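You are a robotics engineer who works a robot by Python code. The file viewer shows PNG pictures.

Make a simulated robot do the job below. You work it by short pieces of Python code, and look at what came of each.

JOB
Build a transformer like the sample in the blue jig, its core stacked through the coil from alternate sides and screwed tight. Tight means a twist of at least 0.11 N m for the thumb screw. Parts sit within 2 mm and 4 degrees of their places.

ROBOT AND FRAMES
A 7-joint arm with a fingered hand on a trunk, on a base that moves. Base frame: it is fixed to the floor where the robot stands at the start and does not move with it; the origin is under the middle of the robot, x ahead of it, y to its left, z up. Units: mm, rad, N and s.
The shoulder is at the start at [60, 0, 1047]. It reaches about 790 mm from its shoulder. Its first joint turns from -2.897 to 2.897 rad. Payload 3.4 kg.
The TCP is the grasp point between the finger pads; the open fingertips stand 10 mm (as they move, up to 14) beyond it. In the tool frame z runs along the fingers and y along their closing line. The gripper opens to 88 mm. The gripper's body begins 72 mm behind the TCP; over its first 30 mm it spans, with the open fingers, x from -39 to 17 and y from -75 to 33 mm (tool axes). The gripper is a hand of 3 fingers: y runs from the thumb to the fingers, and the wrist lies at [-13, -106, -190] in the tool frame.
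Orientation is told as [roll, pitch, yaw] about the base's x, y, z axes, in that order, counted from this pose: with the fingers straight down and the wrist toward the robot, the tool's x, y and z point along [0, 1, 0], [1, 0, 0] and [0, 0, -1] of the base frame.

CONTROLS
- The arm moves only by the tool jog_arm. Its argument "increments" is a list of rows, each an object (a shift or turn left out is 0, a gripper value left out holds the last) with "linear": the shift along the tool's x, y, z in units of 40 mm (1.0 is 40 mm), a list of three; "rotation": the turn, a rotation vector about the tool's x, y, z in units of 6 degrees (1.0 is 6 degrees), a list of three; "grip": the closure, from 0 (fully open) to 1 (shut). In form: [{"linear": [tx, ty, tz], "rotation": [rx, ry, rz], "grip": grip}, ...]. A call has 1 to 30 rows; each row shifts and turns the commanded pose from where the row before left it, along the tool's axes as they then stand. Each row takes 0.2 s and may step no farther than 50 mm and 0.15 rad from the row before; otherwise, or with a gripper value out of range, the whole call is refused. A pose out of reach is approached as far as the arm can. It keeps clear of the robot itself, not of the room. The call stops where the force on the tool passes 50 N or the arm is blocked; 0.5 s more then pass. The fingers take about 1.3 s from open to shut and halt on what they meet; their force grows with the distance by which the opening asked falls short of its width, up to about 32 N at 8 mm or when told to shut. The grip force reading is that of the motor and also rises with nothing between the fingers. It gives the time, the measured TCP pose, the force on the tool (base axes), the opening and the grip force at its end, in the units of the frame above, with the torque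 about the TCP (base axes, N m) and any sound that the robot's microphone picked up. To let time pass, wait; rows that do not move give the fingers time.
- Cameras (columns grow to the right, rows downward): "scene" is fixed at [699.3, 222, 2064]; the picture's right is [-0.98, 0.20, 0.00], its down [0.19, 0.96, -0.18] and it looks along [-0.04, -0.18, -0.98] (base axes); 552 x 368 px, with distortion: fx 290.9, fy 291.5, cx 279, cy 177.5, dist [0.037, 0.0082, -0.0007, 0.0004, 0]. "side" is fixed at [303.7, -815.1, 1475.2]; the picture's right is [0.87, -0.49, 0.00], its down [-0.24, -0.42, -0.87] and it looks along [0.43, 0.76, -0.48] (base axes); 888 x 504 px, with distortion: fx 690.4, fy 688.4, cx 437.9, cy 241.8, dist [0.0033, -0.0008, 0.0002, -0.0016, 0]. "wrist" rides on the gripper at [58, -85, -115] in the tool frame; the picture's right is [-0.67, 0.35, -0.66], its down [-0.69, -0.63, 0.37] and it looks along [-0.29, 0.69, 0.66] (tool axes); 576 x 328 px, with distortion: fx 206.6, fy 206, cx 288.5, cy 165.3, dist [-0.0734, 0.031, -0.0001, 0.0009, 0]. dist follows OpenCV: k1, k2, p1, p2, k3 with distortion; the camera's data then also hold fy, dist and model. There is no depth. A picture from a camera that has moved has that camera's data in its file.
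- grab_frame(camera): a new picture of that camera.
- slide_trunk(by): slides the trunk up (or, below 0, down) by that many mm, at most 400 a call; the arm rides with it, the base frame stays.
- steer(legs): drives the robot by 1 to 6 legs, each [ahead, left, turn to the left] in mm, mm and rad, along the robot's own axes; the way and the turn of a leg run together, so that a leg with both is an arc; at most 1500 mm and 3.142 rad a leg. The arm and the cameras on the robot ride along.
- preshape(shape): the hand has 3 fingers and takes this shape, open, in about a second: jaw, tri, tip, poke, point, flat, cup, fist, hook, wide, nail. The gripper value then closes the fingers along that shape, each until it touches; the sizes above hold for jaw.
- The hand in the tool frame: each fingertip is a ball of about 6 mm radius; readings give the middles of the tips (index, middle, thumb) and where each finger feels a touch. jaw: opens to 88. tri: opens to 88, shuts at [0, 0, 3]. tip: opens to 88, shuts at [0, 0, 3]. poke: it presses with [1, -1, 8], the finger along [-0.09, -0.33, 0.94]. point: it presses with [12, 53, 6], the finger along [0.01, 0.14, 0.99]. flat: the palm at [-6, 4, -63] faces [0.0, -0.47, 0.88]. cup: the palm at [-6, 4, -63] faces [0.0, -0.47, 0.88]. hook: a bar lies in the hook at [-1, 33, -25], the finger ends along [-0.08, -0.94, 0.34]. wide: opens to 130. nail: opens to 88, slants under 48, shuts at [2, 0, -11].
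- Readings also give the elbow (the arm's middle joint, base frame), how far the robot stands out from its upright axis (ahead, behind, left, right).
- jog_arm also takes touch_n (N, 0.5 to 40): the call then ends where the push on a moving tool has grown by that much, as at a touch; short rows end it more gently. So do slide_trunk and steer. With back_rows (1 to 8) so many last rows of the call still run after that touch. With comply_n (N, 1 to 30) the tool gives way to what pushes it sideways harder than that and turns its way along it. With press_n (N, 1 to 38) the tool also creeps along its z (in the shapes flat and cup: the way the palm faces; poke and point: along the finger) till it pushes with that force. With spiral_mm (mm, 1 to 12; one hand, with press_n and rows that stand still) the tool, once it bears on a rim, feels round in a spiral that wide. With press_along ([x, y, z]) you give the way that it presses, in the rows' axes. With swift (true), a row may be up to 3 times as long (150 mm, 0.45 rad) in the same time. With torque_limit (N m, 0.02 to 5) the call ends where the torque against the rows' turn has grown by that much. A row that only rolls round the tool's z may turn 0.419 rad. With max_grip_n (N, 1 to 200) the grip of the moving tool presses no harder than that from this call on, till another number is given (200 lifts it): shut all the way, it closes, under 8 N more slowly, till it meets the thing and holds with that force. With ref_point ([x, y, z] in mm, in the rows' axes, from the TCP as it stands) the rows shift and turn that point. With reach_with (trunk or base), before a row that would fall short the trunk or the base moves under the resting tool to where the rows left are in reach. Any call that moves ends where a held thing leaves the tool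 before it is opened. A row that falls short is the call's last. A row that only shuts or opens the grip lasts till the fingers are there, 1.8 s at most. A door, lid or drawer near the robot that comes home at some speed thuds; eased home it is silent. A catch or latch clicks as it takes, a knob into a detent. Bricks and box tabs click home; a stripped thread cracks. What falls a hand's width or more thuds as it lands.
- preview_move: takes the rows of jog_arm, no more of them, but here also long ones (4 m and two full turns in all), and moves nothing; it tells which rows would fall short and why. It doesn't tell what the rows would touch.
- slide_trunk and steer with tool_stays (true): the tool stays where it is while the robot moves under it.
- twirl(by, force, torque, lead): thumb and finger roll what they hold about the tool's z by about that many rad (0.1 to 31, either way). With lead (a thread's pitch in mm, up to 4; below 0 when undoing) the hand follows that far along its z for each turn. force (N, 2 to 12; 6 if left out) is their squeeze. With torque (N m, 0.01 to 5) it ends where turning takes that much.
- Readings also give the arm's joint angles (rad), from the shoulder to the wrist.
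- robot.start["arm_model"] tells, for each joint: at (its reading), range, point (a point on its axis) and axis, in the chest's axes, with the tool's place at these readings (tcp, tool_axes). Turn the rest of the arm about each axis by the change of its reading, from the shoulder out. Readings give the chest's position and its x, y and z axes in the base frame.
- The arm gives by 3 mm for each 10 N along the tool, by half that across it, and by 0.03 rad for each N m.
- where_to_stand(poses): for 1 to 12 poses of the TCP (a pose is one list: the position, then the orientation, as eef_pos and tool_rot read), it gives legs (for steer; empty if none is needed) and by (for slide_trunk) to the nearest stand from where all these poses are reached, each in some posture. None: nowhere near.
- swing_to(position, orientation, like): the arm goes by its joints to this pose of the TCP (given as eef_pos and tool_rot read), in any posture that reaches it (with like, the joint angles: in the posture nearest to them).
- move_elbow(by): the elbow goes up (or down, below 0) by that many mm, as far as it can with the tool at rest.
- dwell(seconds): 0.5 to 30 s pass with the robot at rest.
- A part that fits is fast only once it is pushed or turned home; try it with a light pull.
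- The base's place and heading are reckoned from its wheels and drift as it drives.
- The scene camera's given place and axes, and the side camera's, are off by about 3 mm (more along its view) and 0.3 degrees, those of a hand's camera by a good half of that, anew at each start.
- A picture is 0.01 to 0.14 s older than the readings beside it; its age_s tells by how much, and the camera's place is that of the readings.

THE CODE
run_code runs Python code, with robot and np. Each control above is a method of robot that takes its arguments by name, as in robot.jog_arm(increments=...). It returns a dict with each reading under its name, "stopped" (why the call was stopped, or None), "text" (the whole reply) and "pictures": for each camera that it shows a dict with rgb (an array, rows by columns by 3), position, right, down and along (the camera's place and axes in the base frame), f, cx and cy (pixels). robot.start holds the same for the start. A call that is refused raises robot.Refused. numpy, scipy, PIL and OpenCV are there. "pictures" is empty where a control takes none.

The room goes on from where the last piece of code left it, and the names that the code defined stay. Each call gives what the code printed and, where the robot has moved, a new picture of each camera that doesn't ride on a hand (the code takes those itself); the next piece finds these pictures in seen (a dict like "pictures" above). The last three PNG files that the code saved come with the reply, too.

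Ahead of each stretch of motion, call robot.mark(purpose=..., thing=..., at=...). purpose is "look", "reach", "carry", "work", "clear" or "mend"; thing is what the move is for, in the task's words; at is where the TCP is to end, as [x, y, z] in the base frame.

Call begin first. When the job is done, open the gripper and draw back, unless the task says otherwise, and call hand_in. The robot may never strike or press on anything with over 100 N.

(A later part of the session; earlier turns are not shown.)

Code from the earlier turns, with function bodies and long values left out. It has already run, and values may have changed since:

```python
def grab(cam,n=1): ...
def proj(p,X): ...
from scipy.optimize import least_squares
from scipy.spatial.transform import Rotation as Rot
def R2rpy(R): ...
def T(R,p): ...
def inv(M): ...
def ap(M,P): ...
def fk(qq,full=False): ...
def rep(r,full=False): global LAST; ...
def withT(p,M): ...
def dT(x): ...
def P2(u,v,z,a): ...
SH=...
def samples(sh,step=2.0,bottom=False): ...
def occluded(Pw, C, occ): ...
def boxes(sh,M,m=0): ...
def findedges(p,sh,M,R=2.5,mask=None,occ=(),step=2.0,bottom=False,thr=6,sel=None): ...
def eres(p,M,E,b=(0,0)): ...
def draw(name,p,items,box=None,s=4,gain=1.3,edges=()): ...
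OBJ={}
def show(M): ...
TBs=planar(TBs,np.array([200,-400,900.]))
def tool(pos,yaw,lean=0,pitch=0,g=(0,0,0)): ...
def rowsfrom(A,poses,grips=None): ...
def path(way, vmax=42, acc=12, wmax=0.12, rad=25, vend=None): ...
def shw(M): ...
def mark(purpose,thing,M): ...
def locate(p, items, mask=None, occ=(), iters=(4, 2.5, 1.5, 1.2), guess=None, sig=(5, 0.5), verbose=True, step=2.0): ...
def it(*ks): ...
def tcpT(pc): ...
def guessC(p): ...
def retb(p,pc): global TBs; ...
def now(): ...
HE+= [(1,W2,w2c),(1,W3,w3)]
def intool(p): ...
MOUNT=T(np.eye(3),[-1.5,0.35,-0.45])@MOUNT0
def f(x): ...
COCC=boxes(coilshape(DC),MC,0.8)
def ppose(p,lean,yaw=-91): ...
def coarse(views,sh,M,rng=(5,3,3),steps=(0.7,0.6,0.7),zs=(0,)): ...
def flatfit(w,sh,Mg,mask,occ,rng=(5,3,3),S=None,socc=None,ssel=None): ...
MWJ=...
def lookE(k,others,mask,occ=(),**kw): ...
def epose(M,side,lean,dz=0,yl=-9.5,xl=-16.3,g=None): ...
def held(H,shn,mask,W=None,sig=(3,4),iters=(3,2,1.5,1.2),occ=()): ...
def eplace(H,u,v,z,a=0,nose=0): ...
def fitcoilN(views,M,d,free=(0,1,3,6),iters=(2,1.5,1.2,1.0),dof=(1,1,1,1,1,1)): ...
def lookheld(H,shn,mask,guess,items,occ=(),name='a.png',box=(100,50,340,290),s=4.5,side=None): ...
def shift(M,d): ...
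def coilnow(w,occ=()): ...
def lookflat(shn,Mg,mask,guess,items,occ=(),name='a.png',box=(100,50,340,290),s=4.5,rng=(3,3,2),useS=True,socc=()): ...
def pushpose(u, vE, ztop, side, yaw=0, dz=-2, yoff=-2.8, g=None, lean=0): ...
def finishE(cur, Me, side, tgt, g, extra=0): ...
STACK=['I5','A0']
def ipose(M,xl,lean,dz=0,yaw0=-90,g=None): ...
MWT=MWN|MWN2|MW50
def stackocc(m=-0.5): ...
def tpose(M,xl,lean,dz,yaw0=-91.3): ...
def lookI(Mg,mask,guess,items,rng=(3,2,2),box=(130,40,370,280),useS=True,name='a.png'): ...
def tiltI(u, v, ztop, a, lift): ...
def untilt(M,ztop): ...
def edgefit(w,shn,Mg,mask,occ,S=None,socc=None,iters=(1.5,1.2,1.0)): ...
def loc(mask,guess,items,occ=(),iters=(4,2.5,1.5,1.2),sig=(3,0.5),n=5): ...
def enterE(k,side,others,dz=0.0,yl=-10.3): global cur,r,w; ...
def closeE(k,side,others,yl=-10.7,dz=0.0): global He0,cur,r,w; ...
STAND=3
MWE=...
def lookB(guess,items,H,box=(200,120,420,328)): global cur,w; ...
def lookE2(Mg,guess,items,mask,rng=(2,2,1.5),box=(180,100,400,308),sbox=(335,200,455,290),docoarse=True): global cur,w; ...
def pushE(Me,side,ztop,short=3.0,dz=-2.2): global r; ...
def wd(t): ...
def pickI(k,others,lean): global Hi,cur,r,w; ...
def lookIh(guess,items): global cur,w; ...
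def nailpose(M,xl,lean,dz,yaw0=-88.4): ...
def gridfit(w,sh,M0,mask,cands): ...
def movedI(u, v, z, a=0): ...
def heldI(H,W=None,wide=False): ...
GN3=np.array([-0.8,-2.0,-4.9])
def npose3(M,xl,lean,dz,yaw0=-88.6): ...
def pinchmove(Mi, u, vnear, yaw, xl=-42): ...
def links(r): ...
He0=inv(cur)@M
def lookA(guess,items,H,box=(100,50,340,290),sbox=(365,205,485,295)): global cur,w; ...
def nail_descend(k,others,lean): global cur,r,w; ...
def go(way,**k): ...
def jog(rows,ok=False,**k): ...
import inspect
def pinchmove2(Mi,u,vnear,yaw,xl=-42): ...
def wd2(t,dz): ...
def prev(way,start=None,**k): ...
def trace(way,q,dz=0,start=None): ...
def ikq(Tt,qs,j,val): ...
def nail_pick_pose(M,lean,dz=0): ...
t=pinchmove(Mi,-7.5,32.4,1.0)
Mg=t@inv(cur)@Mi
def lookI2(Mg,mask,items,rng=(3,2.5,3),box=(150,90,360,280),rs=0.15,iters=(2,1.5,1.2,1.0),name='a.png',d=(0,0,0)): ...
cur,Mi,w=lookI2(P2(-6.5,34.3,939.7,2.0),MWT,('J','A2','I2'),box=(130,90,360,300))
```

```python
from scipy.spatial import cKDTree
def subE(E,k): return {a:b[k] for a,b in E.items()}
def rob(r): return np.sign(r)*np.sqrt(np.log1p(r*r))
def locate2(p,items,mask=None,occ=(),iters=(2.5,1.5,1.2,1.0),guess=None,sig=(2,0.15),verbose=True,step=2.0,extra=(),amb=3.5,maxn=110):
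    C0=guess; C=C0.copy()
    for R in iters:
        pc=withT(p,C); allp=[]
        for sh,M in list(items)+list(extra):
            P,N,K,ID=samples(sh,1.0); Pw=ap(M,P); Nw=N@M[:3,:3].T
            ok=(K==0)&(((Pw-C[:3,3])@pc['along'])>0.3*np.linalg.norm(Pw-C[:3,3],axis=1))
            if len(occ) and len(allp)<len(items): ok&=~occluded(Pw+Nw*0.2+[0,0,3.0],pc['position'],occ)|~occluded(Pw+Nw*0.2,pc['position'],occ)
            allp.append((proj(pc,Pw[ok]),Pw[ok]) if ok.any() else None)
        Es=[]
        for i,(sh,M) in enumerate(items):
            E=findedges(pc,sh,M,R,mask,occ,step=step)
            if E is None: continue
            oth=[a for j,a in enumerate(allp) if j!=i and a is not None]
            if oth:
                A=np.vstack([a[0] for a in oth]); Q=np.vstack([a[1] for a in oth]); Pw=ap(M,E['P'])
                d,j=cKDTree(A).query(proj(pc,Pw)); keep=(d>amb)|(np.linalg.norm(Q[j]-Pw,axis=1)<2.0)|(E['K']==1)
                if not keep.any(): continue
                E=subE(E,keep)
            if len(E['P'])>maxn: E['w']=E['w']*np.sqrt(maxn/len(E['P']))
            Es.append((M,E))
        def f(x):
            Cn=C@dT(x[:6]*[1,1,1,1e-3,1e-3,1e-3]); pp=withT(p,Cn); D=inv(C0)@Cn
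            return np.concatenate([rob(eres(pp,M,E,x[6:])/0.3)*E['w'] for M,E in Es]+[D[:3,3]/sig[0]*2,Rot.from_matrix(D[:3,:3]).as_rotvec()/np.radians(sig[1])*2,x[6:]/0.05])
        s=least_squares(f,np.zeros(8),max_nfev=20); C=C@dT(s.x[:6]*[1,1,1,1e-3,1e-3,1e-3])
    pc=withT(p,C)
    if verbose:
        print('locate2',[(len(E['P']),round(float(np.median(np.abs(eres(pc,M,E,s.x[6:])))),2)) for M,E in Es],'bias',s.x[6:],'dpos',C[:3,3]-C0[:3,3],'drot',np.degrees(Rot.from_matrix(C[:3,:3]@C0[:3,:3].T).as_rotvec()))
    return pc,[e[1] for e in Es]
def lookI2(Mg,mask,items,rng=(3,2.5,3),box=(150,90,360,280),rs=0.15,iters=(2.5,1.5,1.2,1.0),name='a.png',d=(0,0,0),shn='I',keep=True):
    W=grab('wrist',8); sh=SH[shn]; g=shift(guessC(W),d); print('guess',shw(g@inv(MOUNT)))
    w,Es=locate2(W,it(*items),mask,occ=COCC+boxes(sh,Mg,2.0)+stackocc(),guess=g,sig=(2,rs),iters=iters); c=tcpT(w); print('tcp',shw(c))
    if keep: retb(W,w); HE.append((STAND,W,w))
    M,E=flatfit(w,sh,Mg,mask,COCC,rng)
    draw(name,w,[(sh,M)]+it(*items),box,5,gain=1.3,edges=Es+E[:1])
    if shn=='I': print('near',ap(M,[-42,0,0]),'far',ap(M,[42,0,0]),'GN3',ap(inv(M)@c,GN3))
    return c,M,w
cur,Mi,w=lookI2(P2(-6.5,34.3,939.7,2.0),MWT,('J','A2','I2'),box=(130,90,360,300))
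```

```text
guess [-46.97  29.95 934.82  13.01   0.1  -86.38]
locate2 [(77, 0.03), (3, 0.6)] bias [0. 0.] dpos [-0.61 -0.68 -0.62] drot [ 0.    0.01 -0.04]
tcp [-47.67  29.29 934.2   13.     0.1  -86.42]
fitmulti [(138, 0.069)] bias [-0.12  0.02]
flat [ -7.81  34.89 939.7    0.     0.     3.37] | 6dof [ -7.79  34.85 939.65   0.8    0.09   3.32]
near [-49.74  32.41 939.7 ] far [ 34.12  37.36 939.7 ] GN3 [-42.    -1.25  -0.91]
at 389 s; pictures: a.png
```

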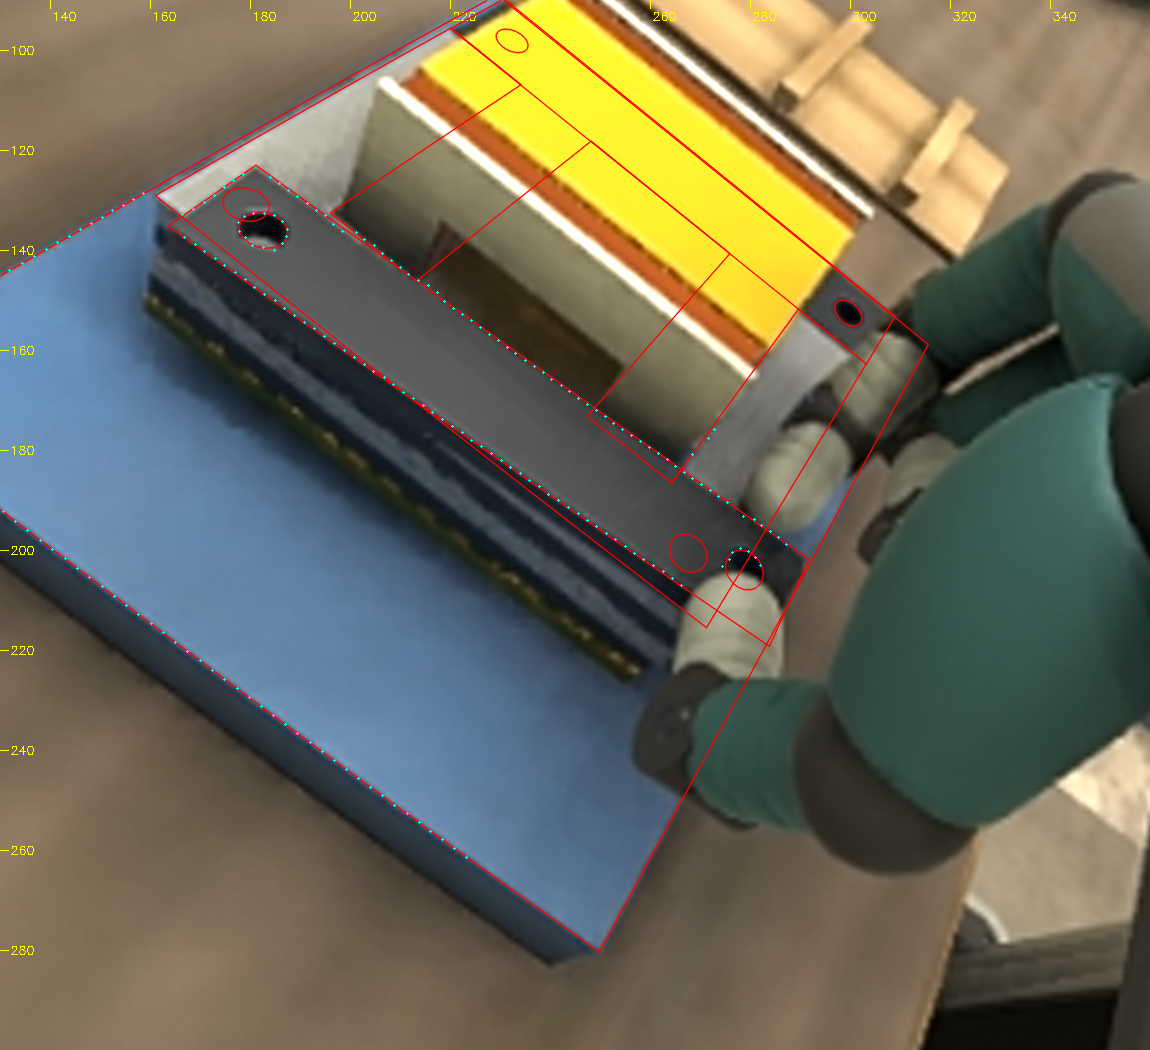

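```python
t=pinchmove(Mi,-2.6,32.3,-1.2); print(shw(t)-shw(cur))
r=go([t],start=cur,vmax=2,acc=1.2,wmax=0.025,extra=[{}])
cur,Mi,w=lookI2(P2(-2.6,33,939.7,0.8),MWT,('J','A2','I2'),box=(130,90,360,300))
```

```text
[ 4.88 -0.27  0.   -0.   -0.   -4.57]
t 390.8 pos [673.5, 67.7, 934.5] rot [0.228, -0.005, -1.216] F [-0.8, -0.4, 0.8] M [-0.01, 0.0, 0.03] w 8.6 gf 4.2 stop None
   touch [[-0.6, 4.8, -5.2], None, [-1.8, -11.2, -5.2]]
   joints allow a turn about the tool's z of [1.745, -1.396]
  now [-43.64  28.91 934.25  13.11  -0.04 -91.32] err [-0.85 -0.12  0.05] q [ 1.35 -0.57  2.06  1.98 -0.12  1.19  2.43] tips [[3.2, 9.3, -9.1], [-7.0, -3.3, -47.6], [1.6, -15.4, -11.0]]
guess [-43.64  28.91 934.25  13.11  -0.04 -91.32]
locate2 [(120, 0.05), (21, 0.04), (4, 0.44)] bias [-0.  0.] dpos [0.59 0.72 0.62] drot [0.02 0.03 0.01]
tcp [-43.09  29.66 934.86  13.09  -0.03 -91.31]
fitmulti [(140, 0.064)] bias [-0.09  0.05]
flat [ -2.78  32.61 939.7    0.     0.     0.27] | 6dof [ -2.97  33.04 940.33   0.66   0.19   0.12]
near [-44.78  32.42 939.7 ] far [ 39.22  32.81 939.7 ] GN3 [-42.15  -0.71  -0.25]
at 391 s; pictures: scene, side, a.png
```

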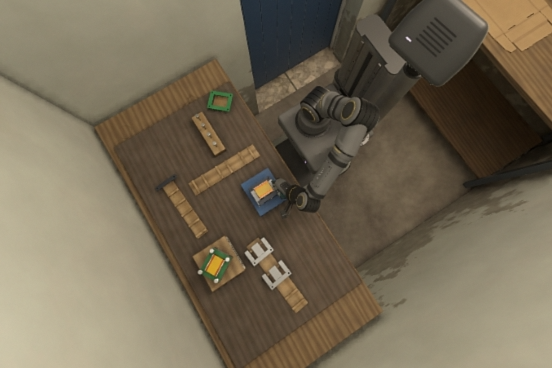

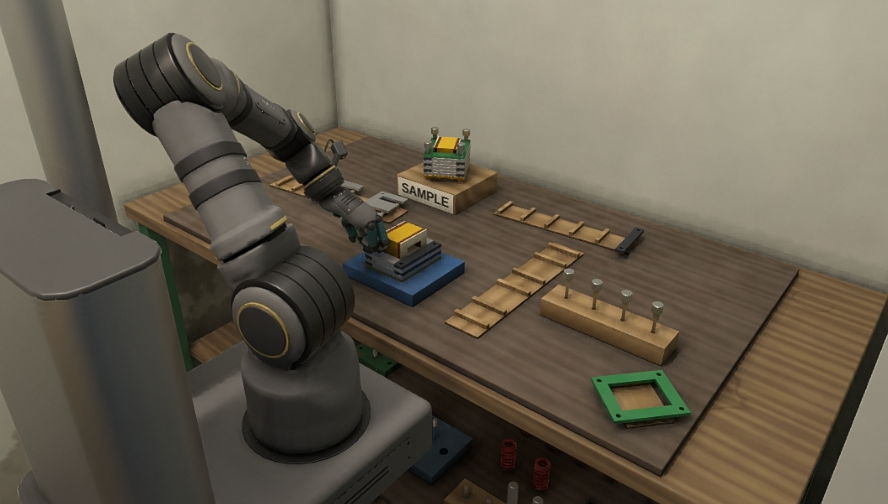

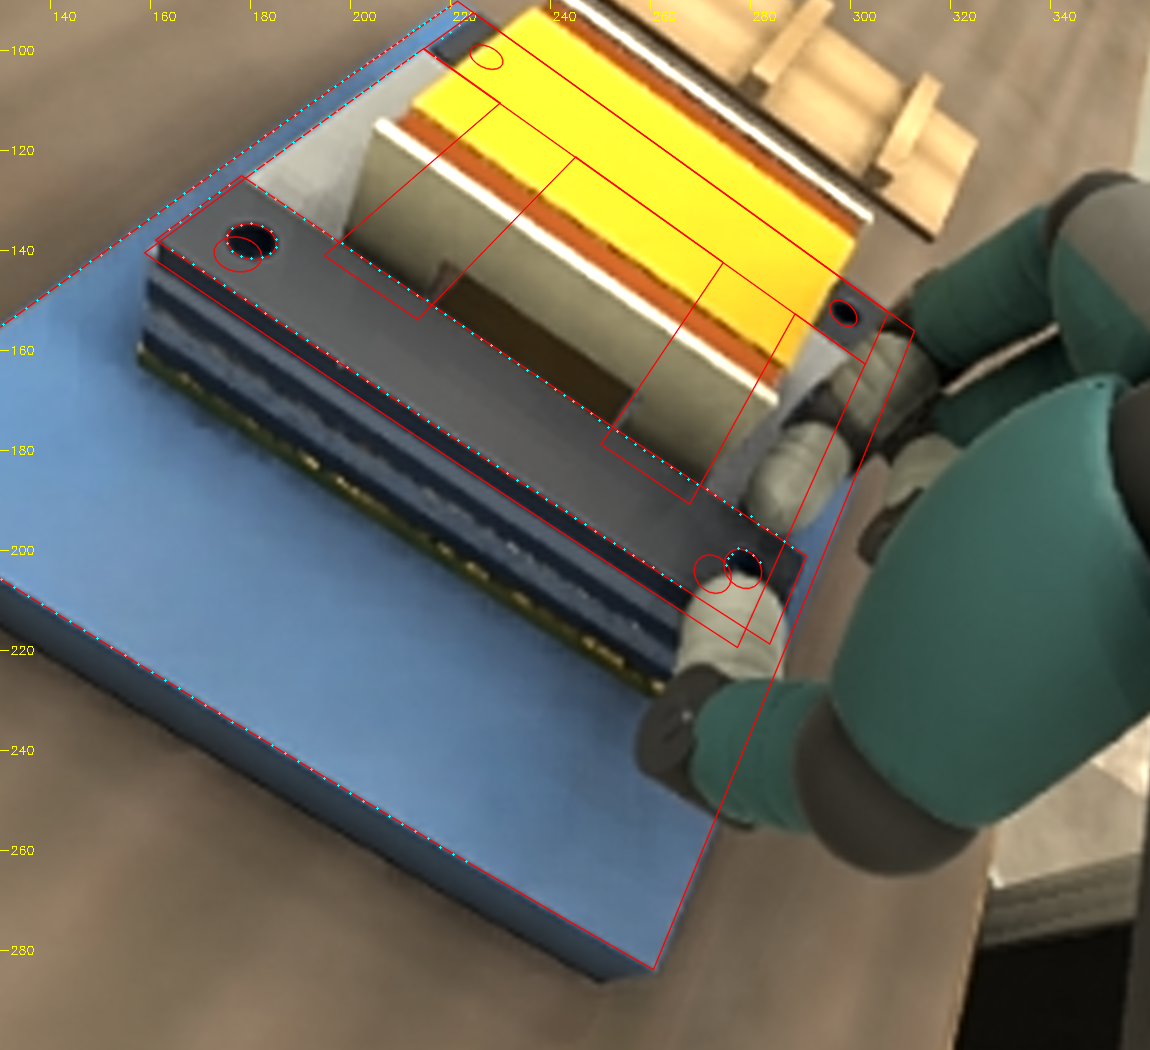

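```python
t=pinchmove(Mi,-0.5,32.05,-0.5); print(shw(t)-shw(cur))
r=go([t],start=cur,vmax=2,acc=1.2,wmax=0.025,extra=[{}])
cur,Mi,w=lookI2(P2(-0.5,32.0,939.7,0),MWT,('J','A2','I2'),box=(130,90,360,300),rng=(1.5,1.5,1.5))
```

```text
[ 2.24 -0.39  0.    0.    0.   -0.77]
t 392.0 pos [676.7, 68.9, 932.8] rot [0.222, -0.003, -1.234] F [-1.5, 0.3, 3.1] M [-0.02, 0.0, 0.02] w 8.6 gf 4.0 stop None
   touch [[-0.7, 5.4, -5.1], None, [-2.2, -10.4, -5.0]]
   joints allow a turn about the tool's z of [1.745, -1.396]
  now [-42.19  28.72 935.2   12.59   0.12 -92.21] err [-1.35 -0.55  0.34] q [ 1.38 -0.57  2.08  1.97 -0.12  1.2   2.44] tips [[3.2, 9.3, -9.1], [-7.0, -3.3, -47.6], [1.6, -15.4, -11.0]]
guess [-42.19  28.72 935.2   12.59   0.12 -92.21]
locate2 [(108, 0.04), (23, 0.09), (6, 0.33)] bias [0. 0.] dpos [ 1.19 -0.01 -0.54] drot [-0.02 -0.06  0.01]
tcp [-40.86  28.66 934.66  12.65   0.11 -92.19]
fitmulti [(96, 0.078)] bias [-0.09  0.06]
flat [ -0.7   31.48 939.7    0.     0.     0.02] | 6dof [ -0.77  31.96 940.36   0.89   0.55  -0.41]
near [-42.7   31.47 939.7 ] far [ 41.3  31.5 939.7] GN3 [-41.93  -0.75  -0.43]
at 392 s; pictures: scene, side, a.png
```

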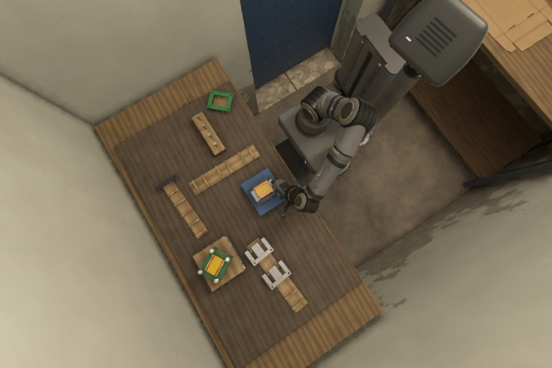

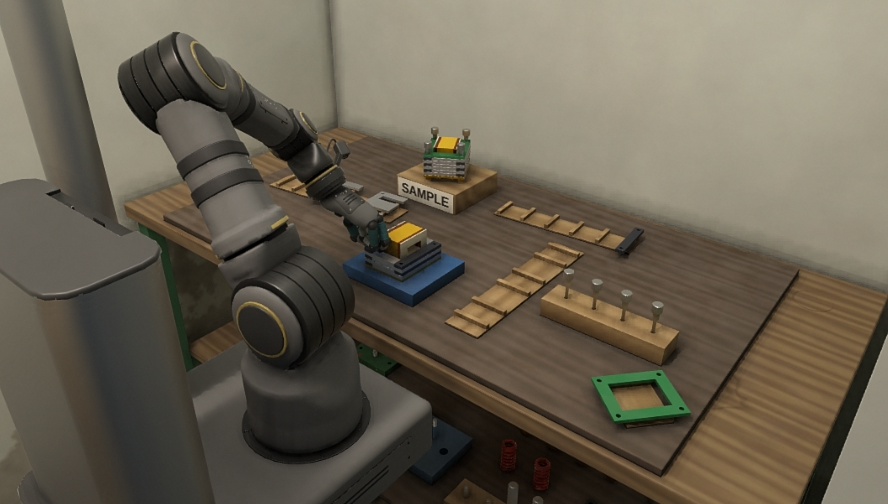

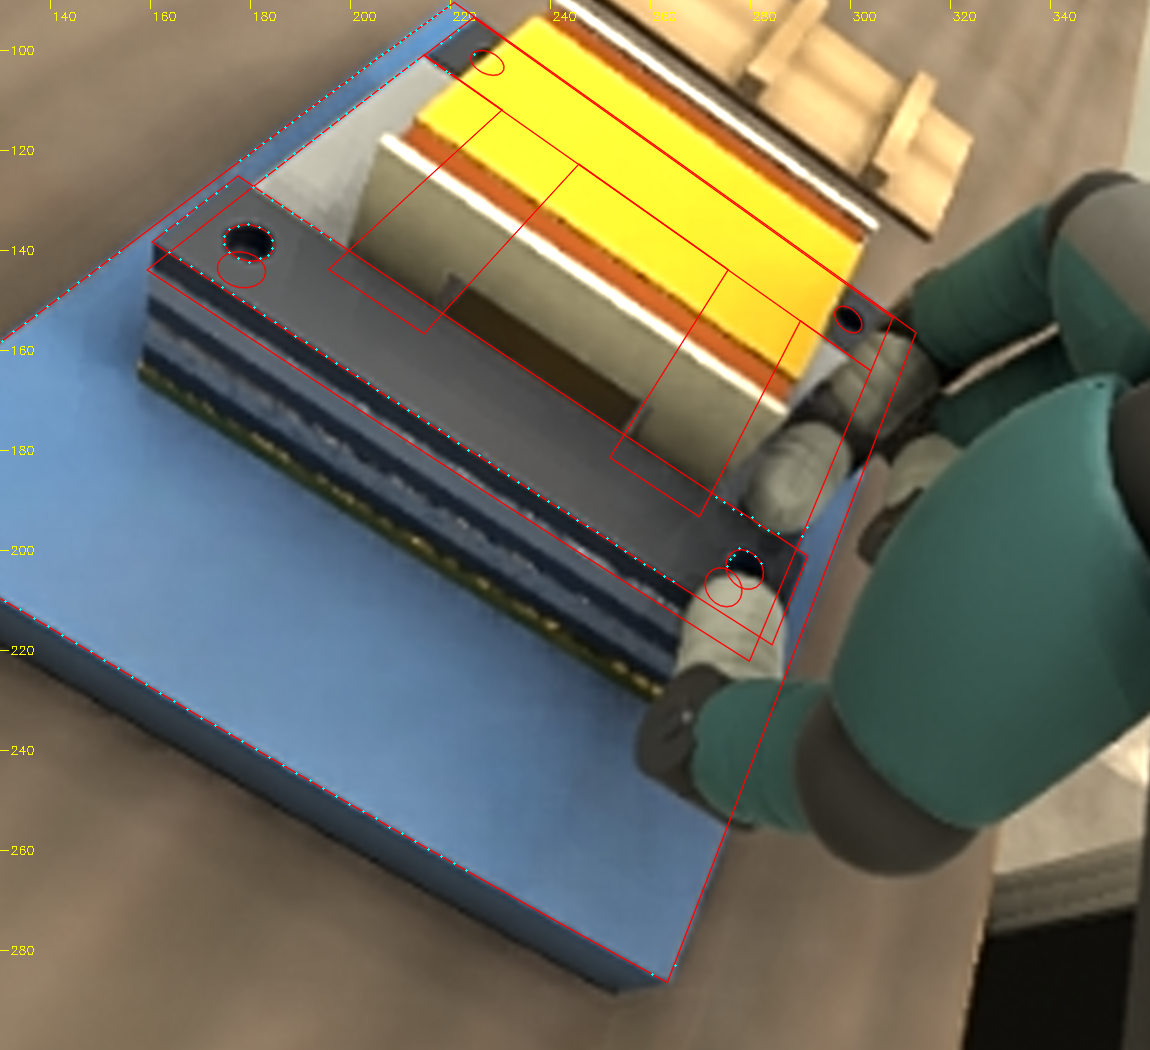

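```python
t0=shift(cur,[0.15,0.45,0.3]); t=shift(cur,[-24,0,14]); mark('clear','I plate',t)
ps=path([t0,shift(t0,[-4,0,5]),t],vmax=12,acc=4,rad=3)
r=jog(rowsfrom(cur,[t0])+[{},{'grip':1-24/88},{}]+rowsfrom(t0,ps)+[{}],ok=True)
if r['stopped']: print(r['text'])
else:
    cur,Mi,w=lookI2(Mi,MWT,('J','A2','I2'),box=(120,70,360,290),rng=(1.5,1.5,1.5))
```

```text
t 394.8 pos [652.5, 59.8, 947.3] rot [0.222, -0.002, -1.232] F [-0.2, -0.1, -0.2] M [0.01, 0.01, -0.01] w 23.7 gf 0.0 stop None
   joints allow a turn about the tool's z of [1.745, -1.222]
guess [-64.53  27.52 947.53  12.68   0.11 -92.13]
locate2 [(132, 0.06), (41, 0.07), (24, 0.32)] bias [-0.02  0.01] dpos [-0.65  0.7   0.68] drot [-0.    0.   -0.03]
tcp [-65.23  28.24 948.21  12.68   0.11 -92.16]
fitmulti [(117, 0.057)] bias [-0.16 -0.04]
flat [ -0.96  31.55 939.7    0.     0.    -0.79] | 6dof [ -0.95  31.59 939.76   0.32   0.09  -0.85]
near [-42.95  32.13 939.7 ] far [ 41.04  30.97 939.7 ] GN3 [-66.03  -2.17  13.12]
at 395 s; pictures: scene, side, a.png
```

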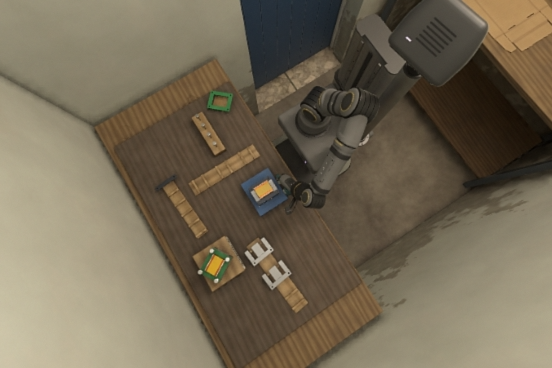

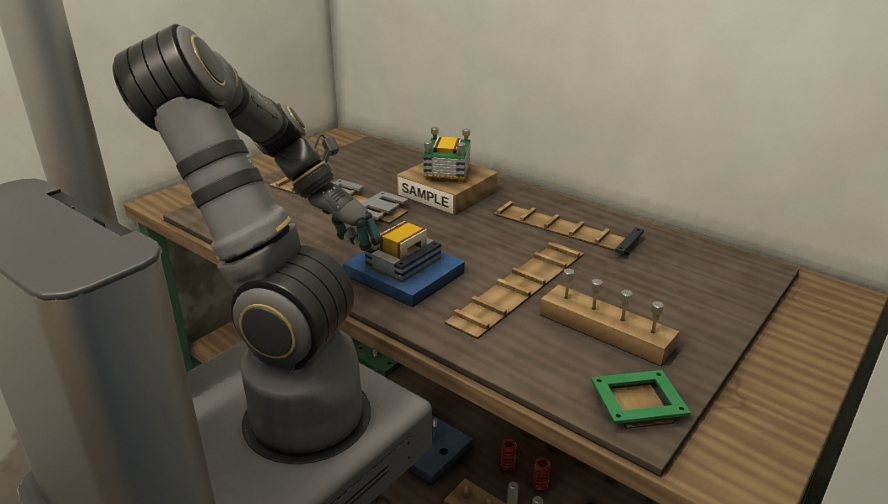

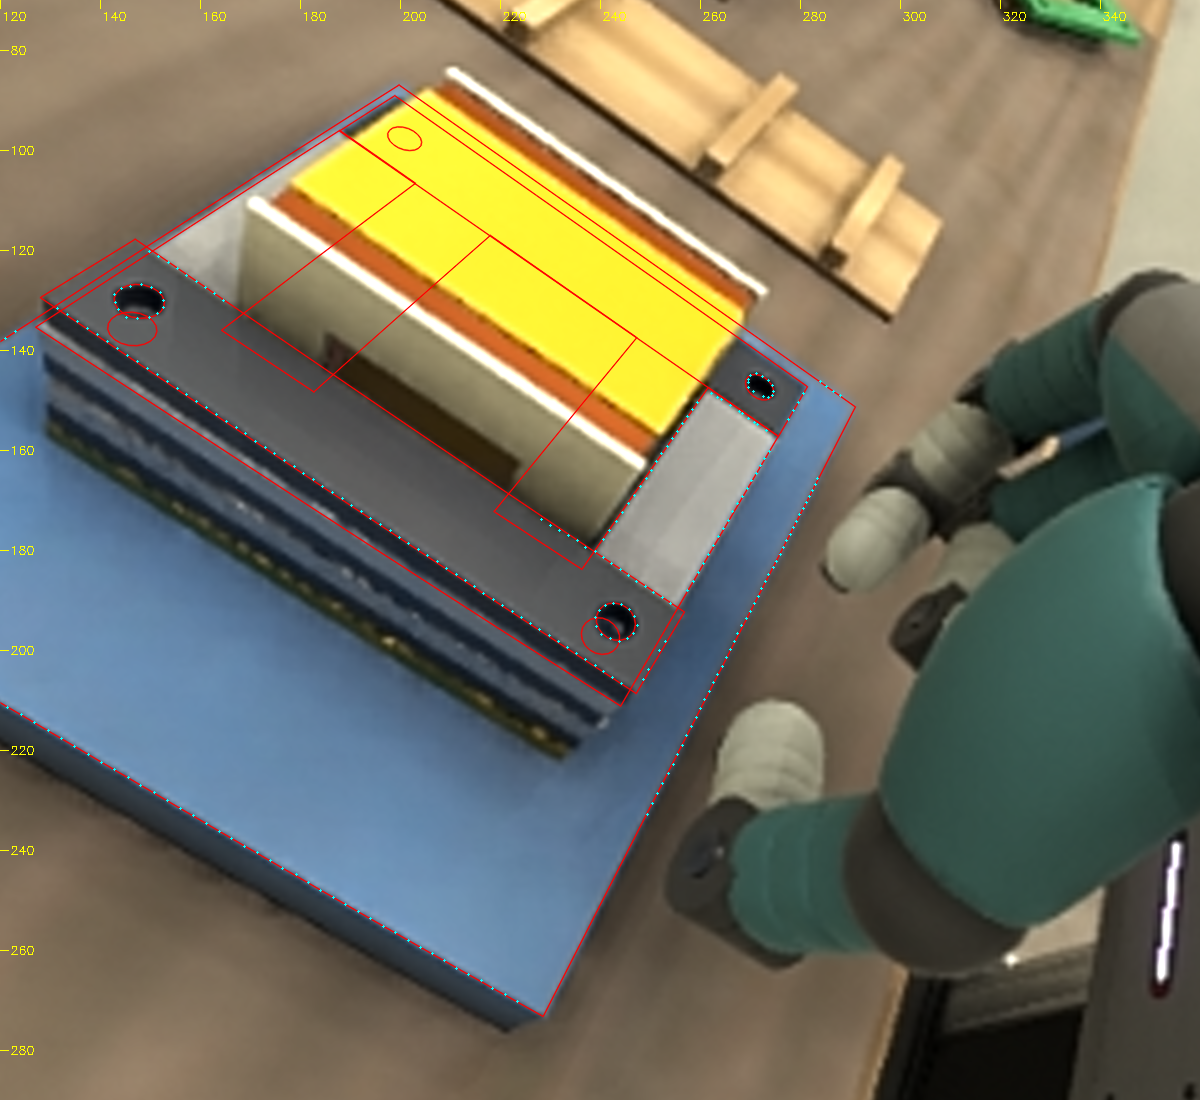

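```python
OBJ['I1']=('I',Mi); STACK.append('I1')
Cch=inv(TBs)@T(np.array(LAST['chest axes']).T,LAST['chest position']); qn=np.array(LAST['joint angles']); print(qn,shw(Cch@fk(qn)),shw(cur))
hvB=epose(OBJ['B1'][1],-1,8,24,yl=-10.3,xl=-16.4)
def jpath(qa,qb,n=11):
    for s in np.linspace(0,1,n):
        Tt,Pp=fk(qa+(qb-qa)*s,True); Tt=Cch@Tt; print('  ',round(s,2),shw(Tt).round(0),'elbow',ap(Cch,Pp[3]).round(0))
for nm,tt in (('B1+60',shift(hvB,[-20,-20,60])),('mid',tool([20,150,1000],-10,-4))):
  for q3 in (0.5,1.0,1.4):
    qb,e=ikq(inv(Cch)@tt,np.array([-0.4,1.0,q3,1.0,-0.3,1.0,0.0]),2,q3); print(nm,q3,qb.round(2),round(e,2))
    if q3==1.0: jpath(qn,qb)
```

```text
[ 1.25 -0.48  2.01  2.03 -0.16  1.25  2.5 ] [-64.    27.33 948.32  12.74  -0.13 -92.32] [-65.23  28.24 948.21  12.68   0.11 -92.16]
B1+60 0.5 [-0.7   0.92  0.5   0.88 -1.05  1.2   1.11] 0.0
B1+60 1.0 [-0.52  1.06  1.    0.88 -1.48  1.36  1.17] 0.0
   0.0 [-64.  27. 948.  13.  -0. -92.] elbow [-346.   -7. 1283.]
   0.1 [ -51.   86. 1012.   15.    5.  -75.] elbow [-350.  -45. 1302.]
   0.2 [ -44.  127. 1076.   19.    9.  -60.] elbow [-341.  -82. 1314.]
   0.3 [ -34.  152. 1131.   23.   10.  -47.] elbow [-318. -112. 1319.]
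   0.4 [ -17.  167. 1171.   25.   10.  -37.] elbow [-287. -132. 1317.]
   0.5 [   9.  177. 1189.   26.    9.  -28.] elbow [-250. -140. 1308.]
   0.6 [  39.  190. 1184.   24.    8.  -21.] elbow [-212. -133. 1292.]
   0.7 [  67.  208. 1156.   20.    6.  -15.] elbow [-178. -113. 1269.]
   0.8 [  88.  231. 1109.   13.    4.   -9.] elbow [-154.  -82. 1240.]
   0.9 [  98.  255. 1049.    4.    2.   -2.] elbow [-141.  -44. 1207.]
   1.0 [ 94. 279. 984.  -8.   0.   6.] elbow [-142.   -2. 1169.]
B1+60 1.4 [-0.44  1.24  1.4   0.88 -1.86  1.53  1.15] 0.0
mid 0.5 [-0.47  0.32  0.5   1.75 -0.91  1.05  1.53] 0.0
mid 1.0 [-0.08  0.46  1.    1.75 -1.12  1.19  1.64] 0.0
   0.0 [-64.  27. 948.  13.  -0. -92.] elbow [-346.   -7. 1283.]
   0.1 [-55.  50. 983.  14.   2. -82.] elbow [-352.  -32. 1296.]
   0.2 [ -48.   67. 1013.   15.    3.  -73.] elbow [-352.  -56. 1306.]
   0.3 [ -41.   81. 1039.   15.    4.  -64.] elbow [-345.  -79. 1313.]
   0.4 [ -33.   91. 1057.   15.    4.  -56.] elbow [-332. -100. 1318.]
   0.5 [ -24.  100. 1068.   14.    4.  -48.] elbow [-315. -115. 1320.]
   0.6 [ -14.  108. 1070.   13.    3.  -40.] elbow [-294. -126. 1318.]
   0.7 [  -3.  116. 1064.   10.    3.  -33.] elbow [-270. -130. 1314.]
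   0.8 [   7.  126. 1050.    6.    2.  -25.] elbow [-247. -128. 1306.]
   0.9 [  15.  138. 1028.    2.    1.  -18.] elbow [-224. -119. 1296.]
   1.0 [  20.  150. 1000.   -4.    0.  -10.] elbow [-203. -104. 1284.]
mid 1.4 [ 0.12  0.77  1.4   1.75 -1.43  1.46  1.72] 0.0
at 395 s; pictures: none, as the robot has not moved
```

```python
mark('reach','E plate',epose(OBJ['B1'][1],-1,8,0,yl=-10.3,xl=-16.4))
t=tool([-64,55,982],-82,12); r=go([t],start=cur,vmax=25,acc=10,vend=12); qn=np.array(r['joint angles'])
tt=tool([55,205,985],0,-6)
qb,e=ikq(inv(Cch)@tt,np.array([-0.4,0.7,1.0,1.3,-1.2,1.2,1.4]),2,1.0); print(qb,e); jpath(qn,qb,7)
Tb=TBs@tt
r=robot.swing_to(position=[float(x) for x in Tb[:3,3]],orientation=[float(x) for x in R2rpy(Tb[:3,:3])],like=[float(x) for x in qb]); rep(r); print(r['joint angles'],shw(now()))
```

```text
t 395.9 pos [645.5, 86.4, 981.1] rot [0.211, -0.003, -1.054] F [-0.5, -0.1, 0.4] M [-0.02, -0.01, -0.01] w 23.7 gf 0.1 stop None
   joints allow a turn about the tool's z of [1.745, -1.396]
  now [-63.39  56.87 982.76  12.03  -0.02 -82.04] err [0.61 1.87 0.76] q [ 1.17 -0.39  2.    1.97 -0.27  1.3   2.42] tips [[1.3, 18.5, -10.9], [-6.5, -3.0, -39.4], [1.9, -18.8, -11.4]]
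[-0.22  0.74  1.    1.48 -1.32  1.25  1.47] 2.473846450079849e-07
   0.0 [-62.  55. 983.  12.  -0. -82.] elbow [-348.  -28. 1294.]
   0.17 [ -46.   94. 1048.   15.    4.  -65.] elbow [-343.  -75. 1312.]
   0.33 [ -29.  116. 1094.   17.    5.  -50.] elbow [-317. -113. 1319.]
   0.5 [  -4.  132. 1112.   17.    5.  -37.] elbow [-276. -135. 1315.]
   0.67 [  24.  150. 1097.   13.    4.  -25.] elbow [-229. -136. 1300.]
   0.83 [  46.  176. 1052.    5.    2.  -13.] elbow [-186. -115. 1274.]
   1.0 [ 55. 205. 985.  -6.   0.  -0.] elbow [-155.  -75. 1240.]
t 398.6 pos [699.8, 268.2, 982.4] rot [-0.107, 0.0, 0.375] F [-0.2, 0.2, 0.0] M [0.03, -0.02, 0.06] w 23.6 gf 0.1 stop None
[-0.211, 0.745, 1.016, 1.478, -1.33, 1.258, 1.47] [ 55.75 204.08 985.46  -6.24   0.1   -0.17]
at 399 s; pictures: scene, side
```

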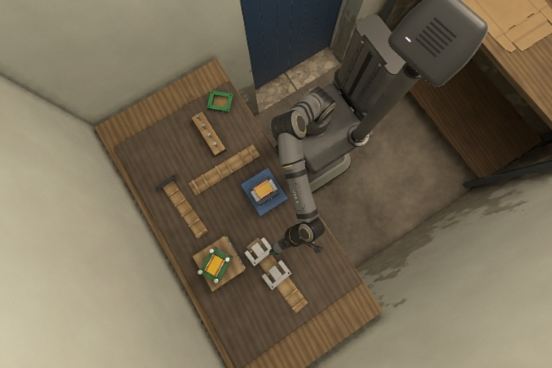

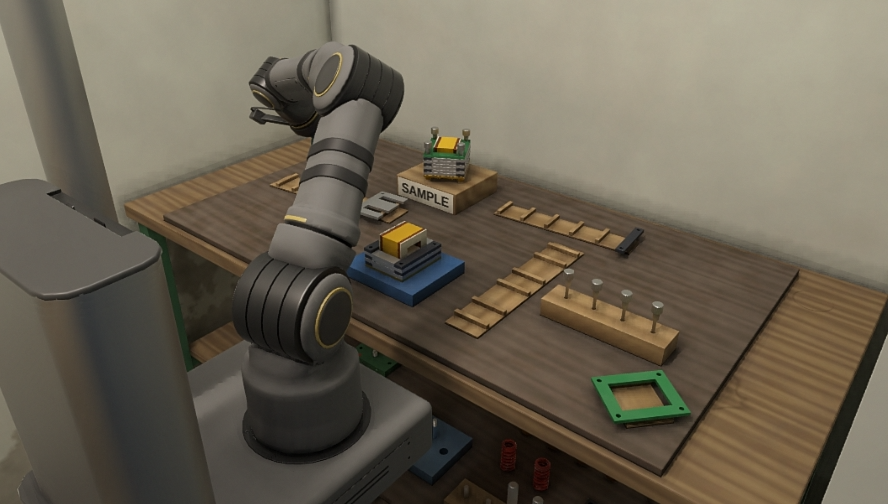

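```python
cur=now(); hv=epose(OBJ['B1'][1],-1,8,24,yl=-10.3,xl=-16.4)
ps=path([cur,shift(hv,[-10,-16,16]),hv],vmax=32,acc=10,vend=5); rows=rowsfrom(cur,ps)
pv=robot.preview_move(increments=rows)['text']; print(len(rows),pv)
if pv.startswith('every'):
    r=jog(rows); print(r['joint angles'])
    r=robot.preshape(shape='jaw'); rep(r)
    w,cur=lookE('B1',('B0',),MWJ,box=(120,60,420,328),s=3.8)
```

```text
9 every row is in reach
fingertips at the last pose, as now bent (base frame): [[733.0, 389.0, 933.0], [716.0, 376.0, 963.0], [700.0, 372.0, 933.0]]
t 400.9 pos [718.7, 378.8, 922.6] rot [-0.137, -0.003, 0.482] F [0.7, 0.1, -0.5] M [-0.01, 0.0, -0.01] w 23.6 gf 0.1 stop None
   joints allow a turn about the tool's z of [0.175, -1.222]
[-0.654, 1.229, 0.852, 0.651, -1.44, 1.26, 1.121]
t 401.8 pos [718.6, 379.0, 922.5] rot [-0.137, -0.005, 0.482] F [0.0, 0.5, -0.3] M [0.01, 0.04, -0.01] w 78.1 gf 0.1 stop None
locate n 316 mad 0.105 bias [0.02 0.02] dpos [ 0.06  0.95 -2.5 ] drot [-0.11 -0.13 -0.1 ]
fit n 206 mad 0.103 bias [ 0.02 -0.01] sd [   0.04    0.04 1000.    570.    570.      0.07]
B1 moved [ 0.04  0.    0.    0.    0.   -0.14] tcp [113.53 300.6  923.75  -8.    -0.15   5.85]
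at 402 s; pictures: scene, side, a.png
```

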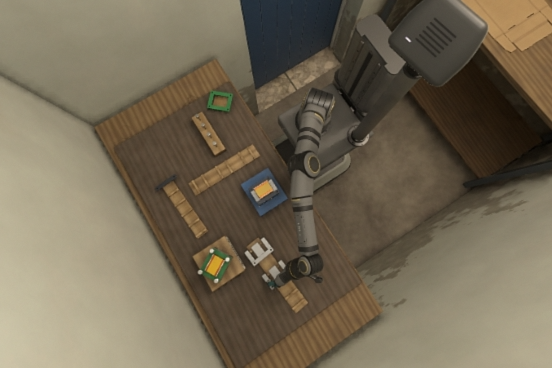

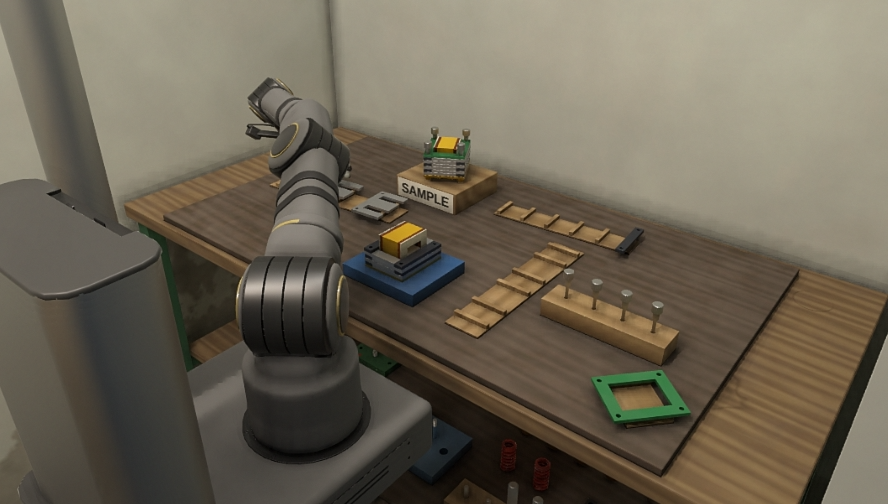

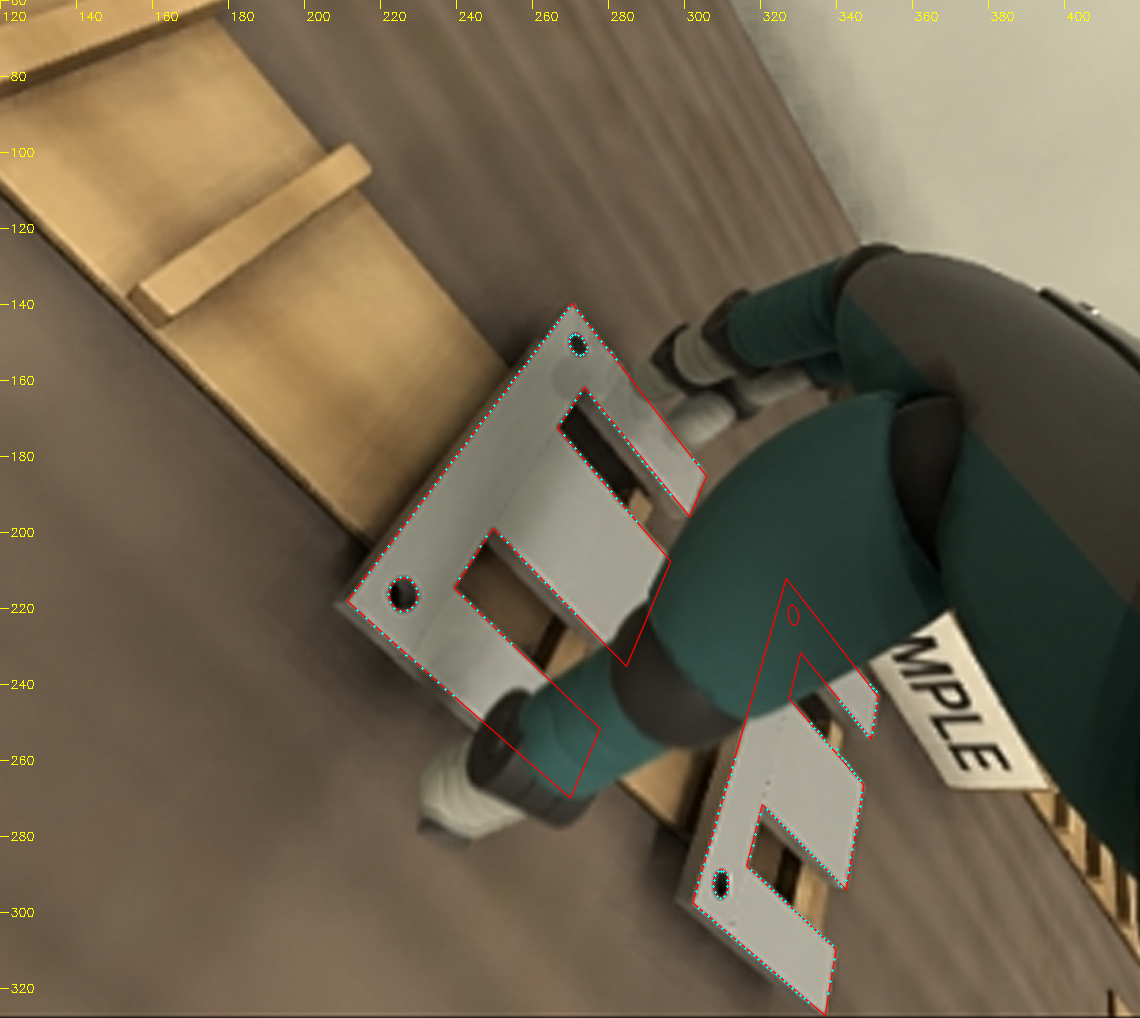

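```python
gp=enterE('B1',-1,('B0',),dz=-0.3)
```

```text
t 406.8 pos [719.5, 375.3, 899.5] rot [-0.137, -0.005, 0.482] F [-0.8, 0.5, 0.3] M [0.01, 0.02, 0.0] w 67.1 gf 0.1 stop None
   joints allow a turn about the tool's z of [0.175, -1.222]
locate n 283 mad 0.096 bias [-0.01  0.05] dpos [-0.16  0.37  0.78] drot [-0.14 -0.18 -0.08]
fit n 146 mad 0.081 bias [-0.06  0.04] sd [   0.05    0.04 1000.    570.    570.      0.07]
B1 moved [ 0.02 -0.02  0.    0.    0.   -0.05] tcp [114.2  298.15 900.08  -7.99  -0.18   5.82]
tips [[-24.06 -15.95  -4.64]
 [-23.41  -3.1   -1.93]
 [ 56.92 -10.98  -2.52]] centre [16.41 -9.46 -3.37]
at 407 s; pictures: scene, side, a.png
```

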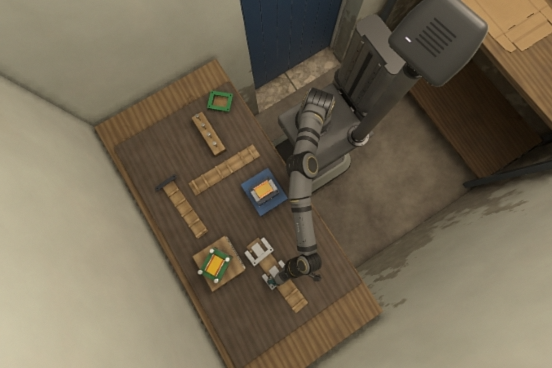

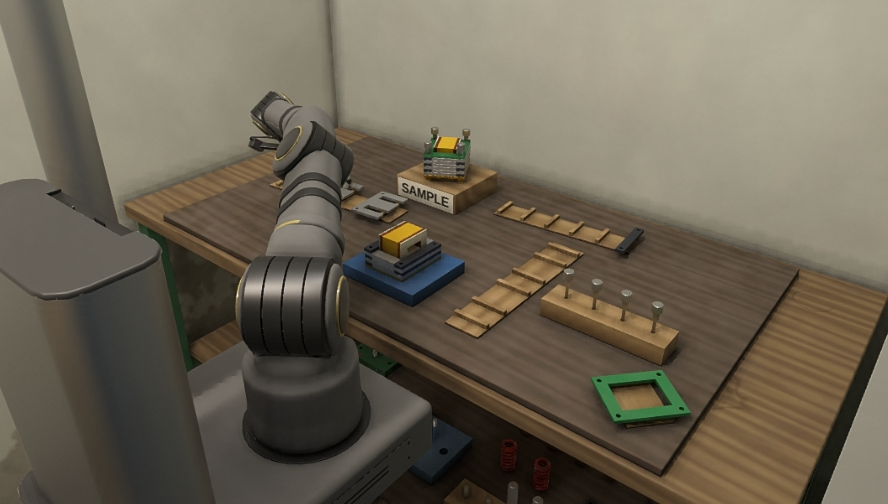

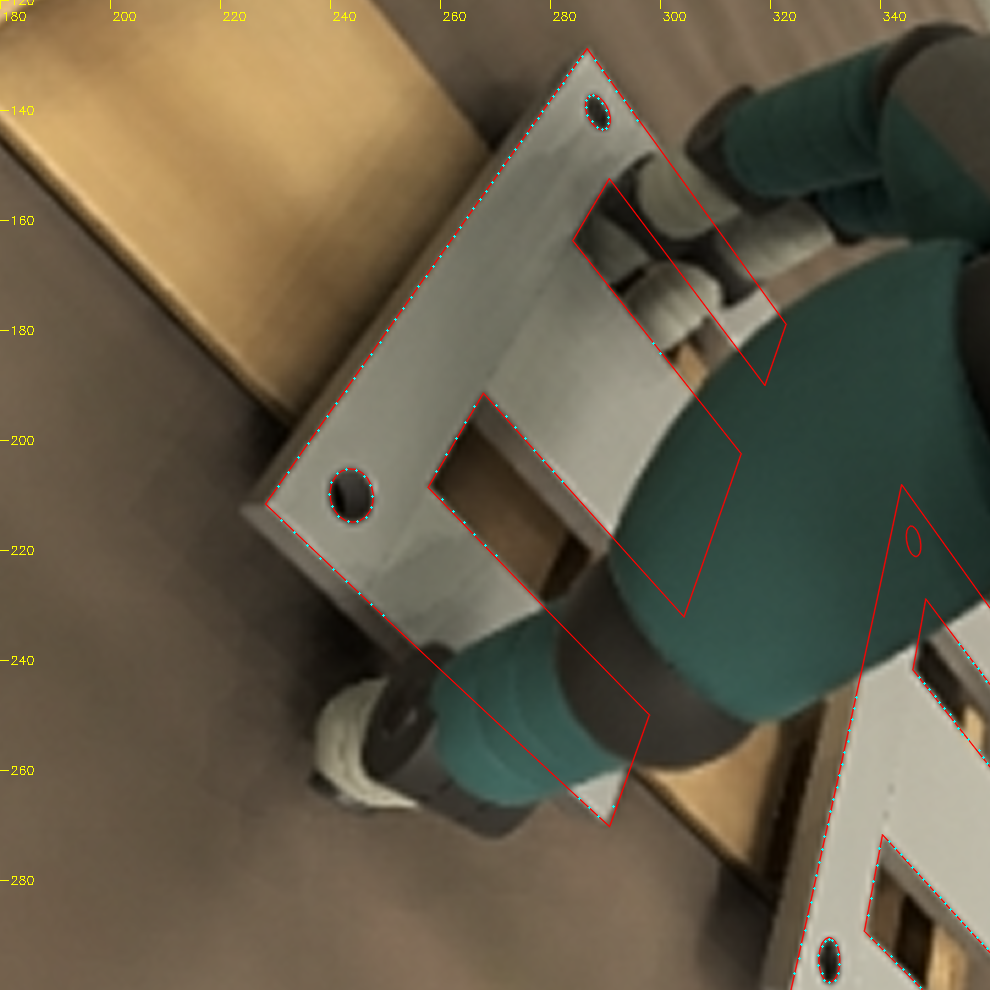

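```python
closeE('B1',-1,('B0',),dz=-0.2)
assert all(x is not None for x in r['touch'])
mark('carry','E plate',eplace(He0,-0.45,-27,943.4,0))
t=shift(cur,[-2,-3,23]); r=go([t],start=cur,vmax=10,acc=3,extra=[{}]); cur=t
He,E,W=held(He0,'E',MWE); print(show(cur@He))
draw('a.png',intool(W),[(SH['E'],He)],(200,110,360,290),5.5,edges=[E])
way=[eplace(He,*p) for p in [(124,240,932,196,0.8),(118,130,942,228,0.8),(120,10,947,275,0.8),(100,-85,948,325,0.8),(15,-85,947.5,357,0.8),(-0.45,-59,945.5,360,0.8)]]
ps=path([cur]+way,vmax=34,acc=7,vend=4,wmax=0.14); rows=rowsfrom(cur,ps)
print(len(rows),robot.preview_move(increments=rows[:30])['text'],[round(wd(x)) for x in way])
```

```text
corr [-0.09  1.24  0.17]
t 408.6 pos [720.8, 377.2, 898.2] rot [-0.132, 0.004, 0.472] F [1.5, -0.8, 1.2] M [0.0, -0.02, -0.02] w 59.5 gf 13.9 stop None
   mean force [0.47, -0.33, 0.32]
   touch [[5.3, 31.8, 2.9], [-8.7, 30.9, 2.5], [-0.2, -32.8, 3.5]]
   joints allow a turn about the tool's z of [0.0, -1.222]
locate n 285 mad 0.096 bias [0.   0.04] dpos [ 1.64 -0.08  0.45] drot [ 0.3   0.25 -0.35]
moved [-0.01 -0.04  0.    0.    0.    0.  ]
centre [ 15.65 -10.53  -3.49] touch [array([-16.19, -17.33,  -4.45]), array([-15.21,  -3.52,  -2.18]), array([ 48.45, -12.2 ,  -4.07])]
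t 410.1 pos [718.3, 375.0, 921.7] rot [-0.132, 0.006, 0.472] F [0.3, 0.7, -1.7] M [0.0, 0.02, 0.0] w 59.6 gf 14.0 stop None
   touch [[4.8, 32.4, 3.6], [-8.8, 32.2, 3.4], [-0.2, -32.1, 3.0]]
   joints allow a turn about the tool's z of [0.175, -1.222]
  now [111.27 296.6  922.4   -7.57   0.42   5.29] err [-1.63  0.29 -0.57] q [-0.64  1.21  0.84  0.69 -1.42  1.25  1.14] tips [[5.0, 34.7, 4.5], [-9.3, 36.1, 2.8], [-0.2, -36.1, 3.2]]
fit n 151 mad 0.124 bias [-0.03 -0.03] sd [0.23 0.17 0.23 0.22 0.17 0.09]
in hand [-0.28  0.01 -1.02 -0.51 -0.22  0.2 ]
[ 129.97  285.25  922.7    -0.51   -0.22 -174.21]
29 every row is in reach
fingertips at the last pose, as now bent (base frame): [[734.0, -20.0, 940.0], [728.0, -8.0, 943.0], [798.0, 10.0, 942.0]] [506, 407, 441, 523, 475, 464]
at 410 s; pictures: scene, side, a.png
```

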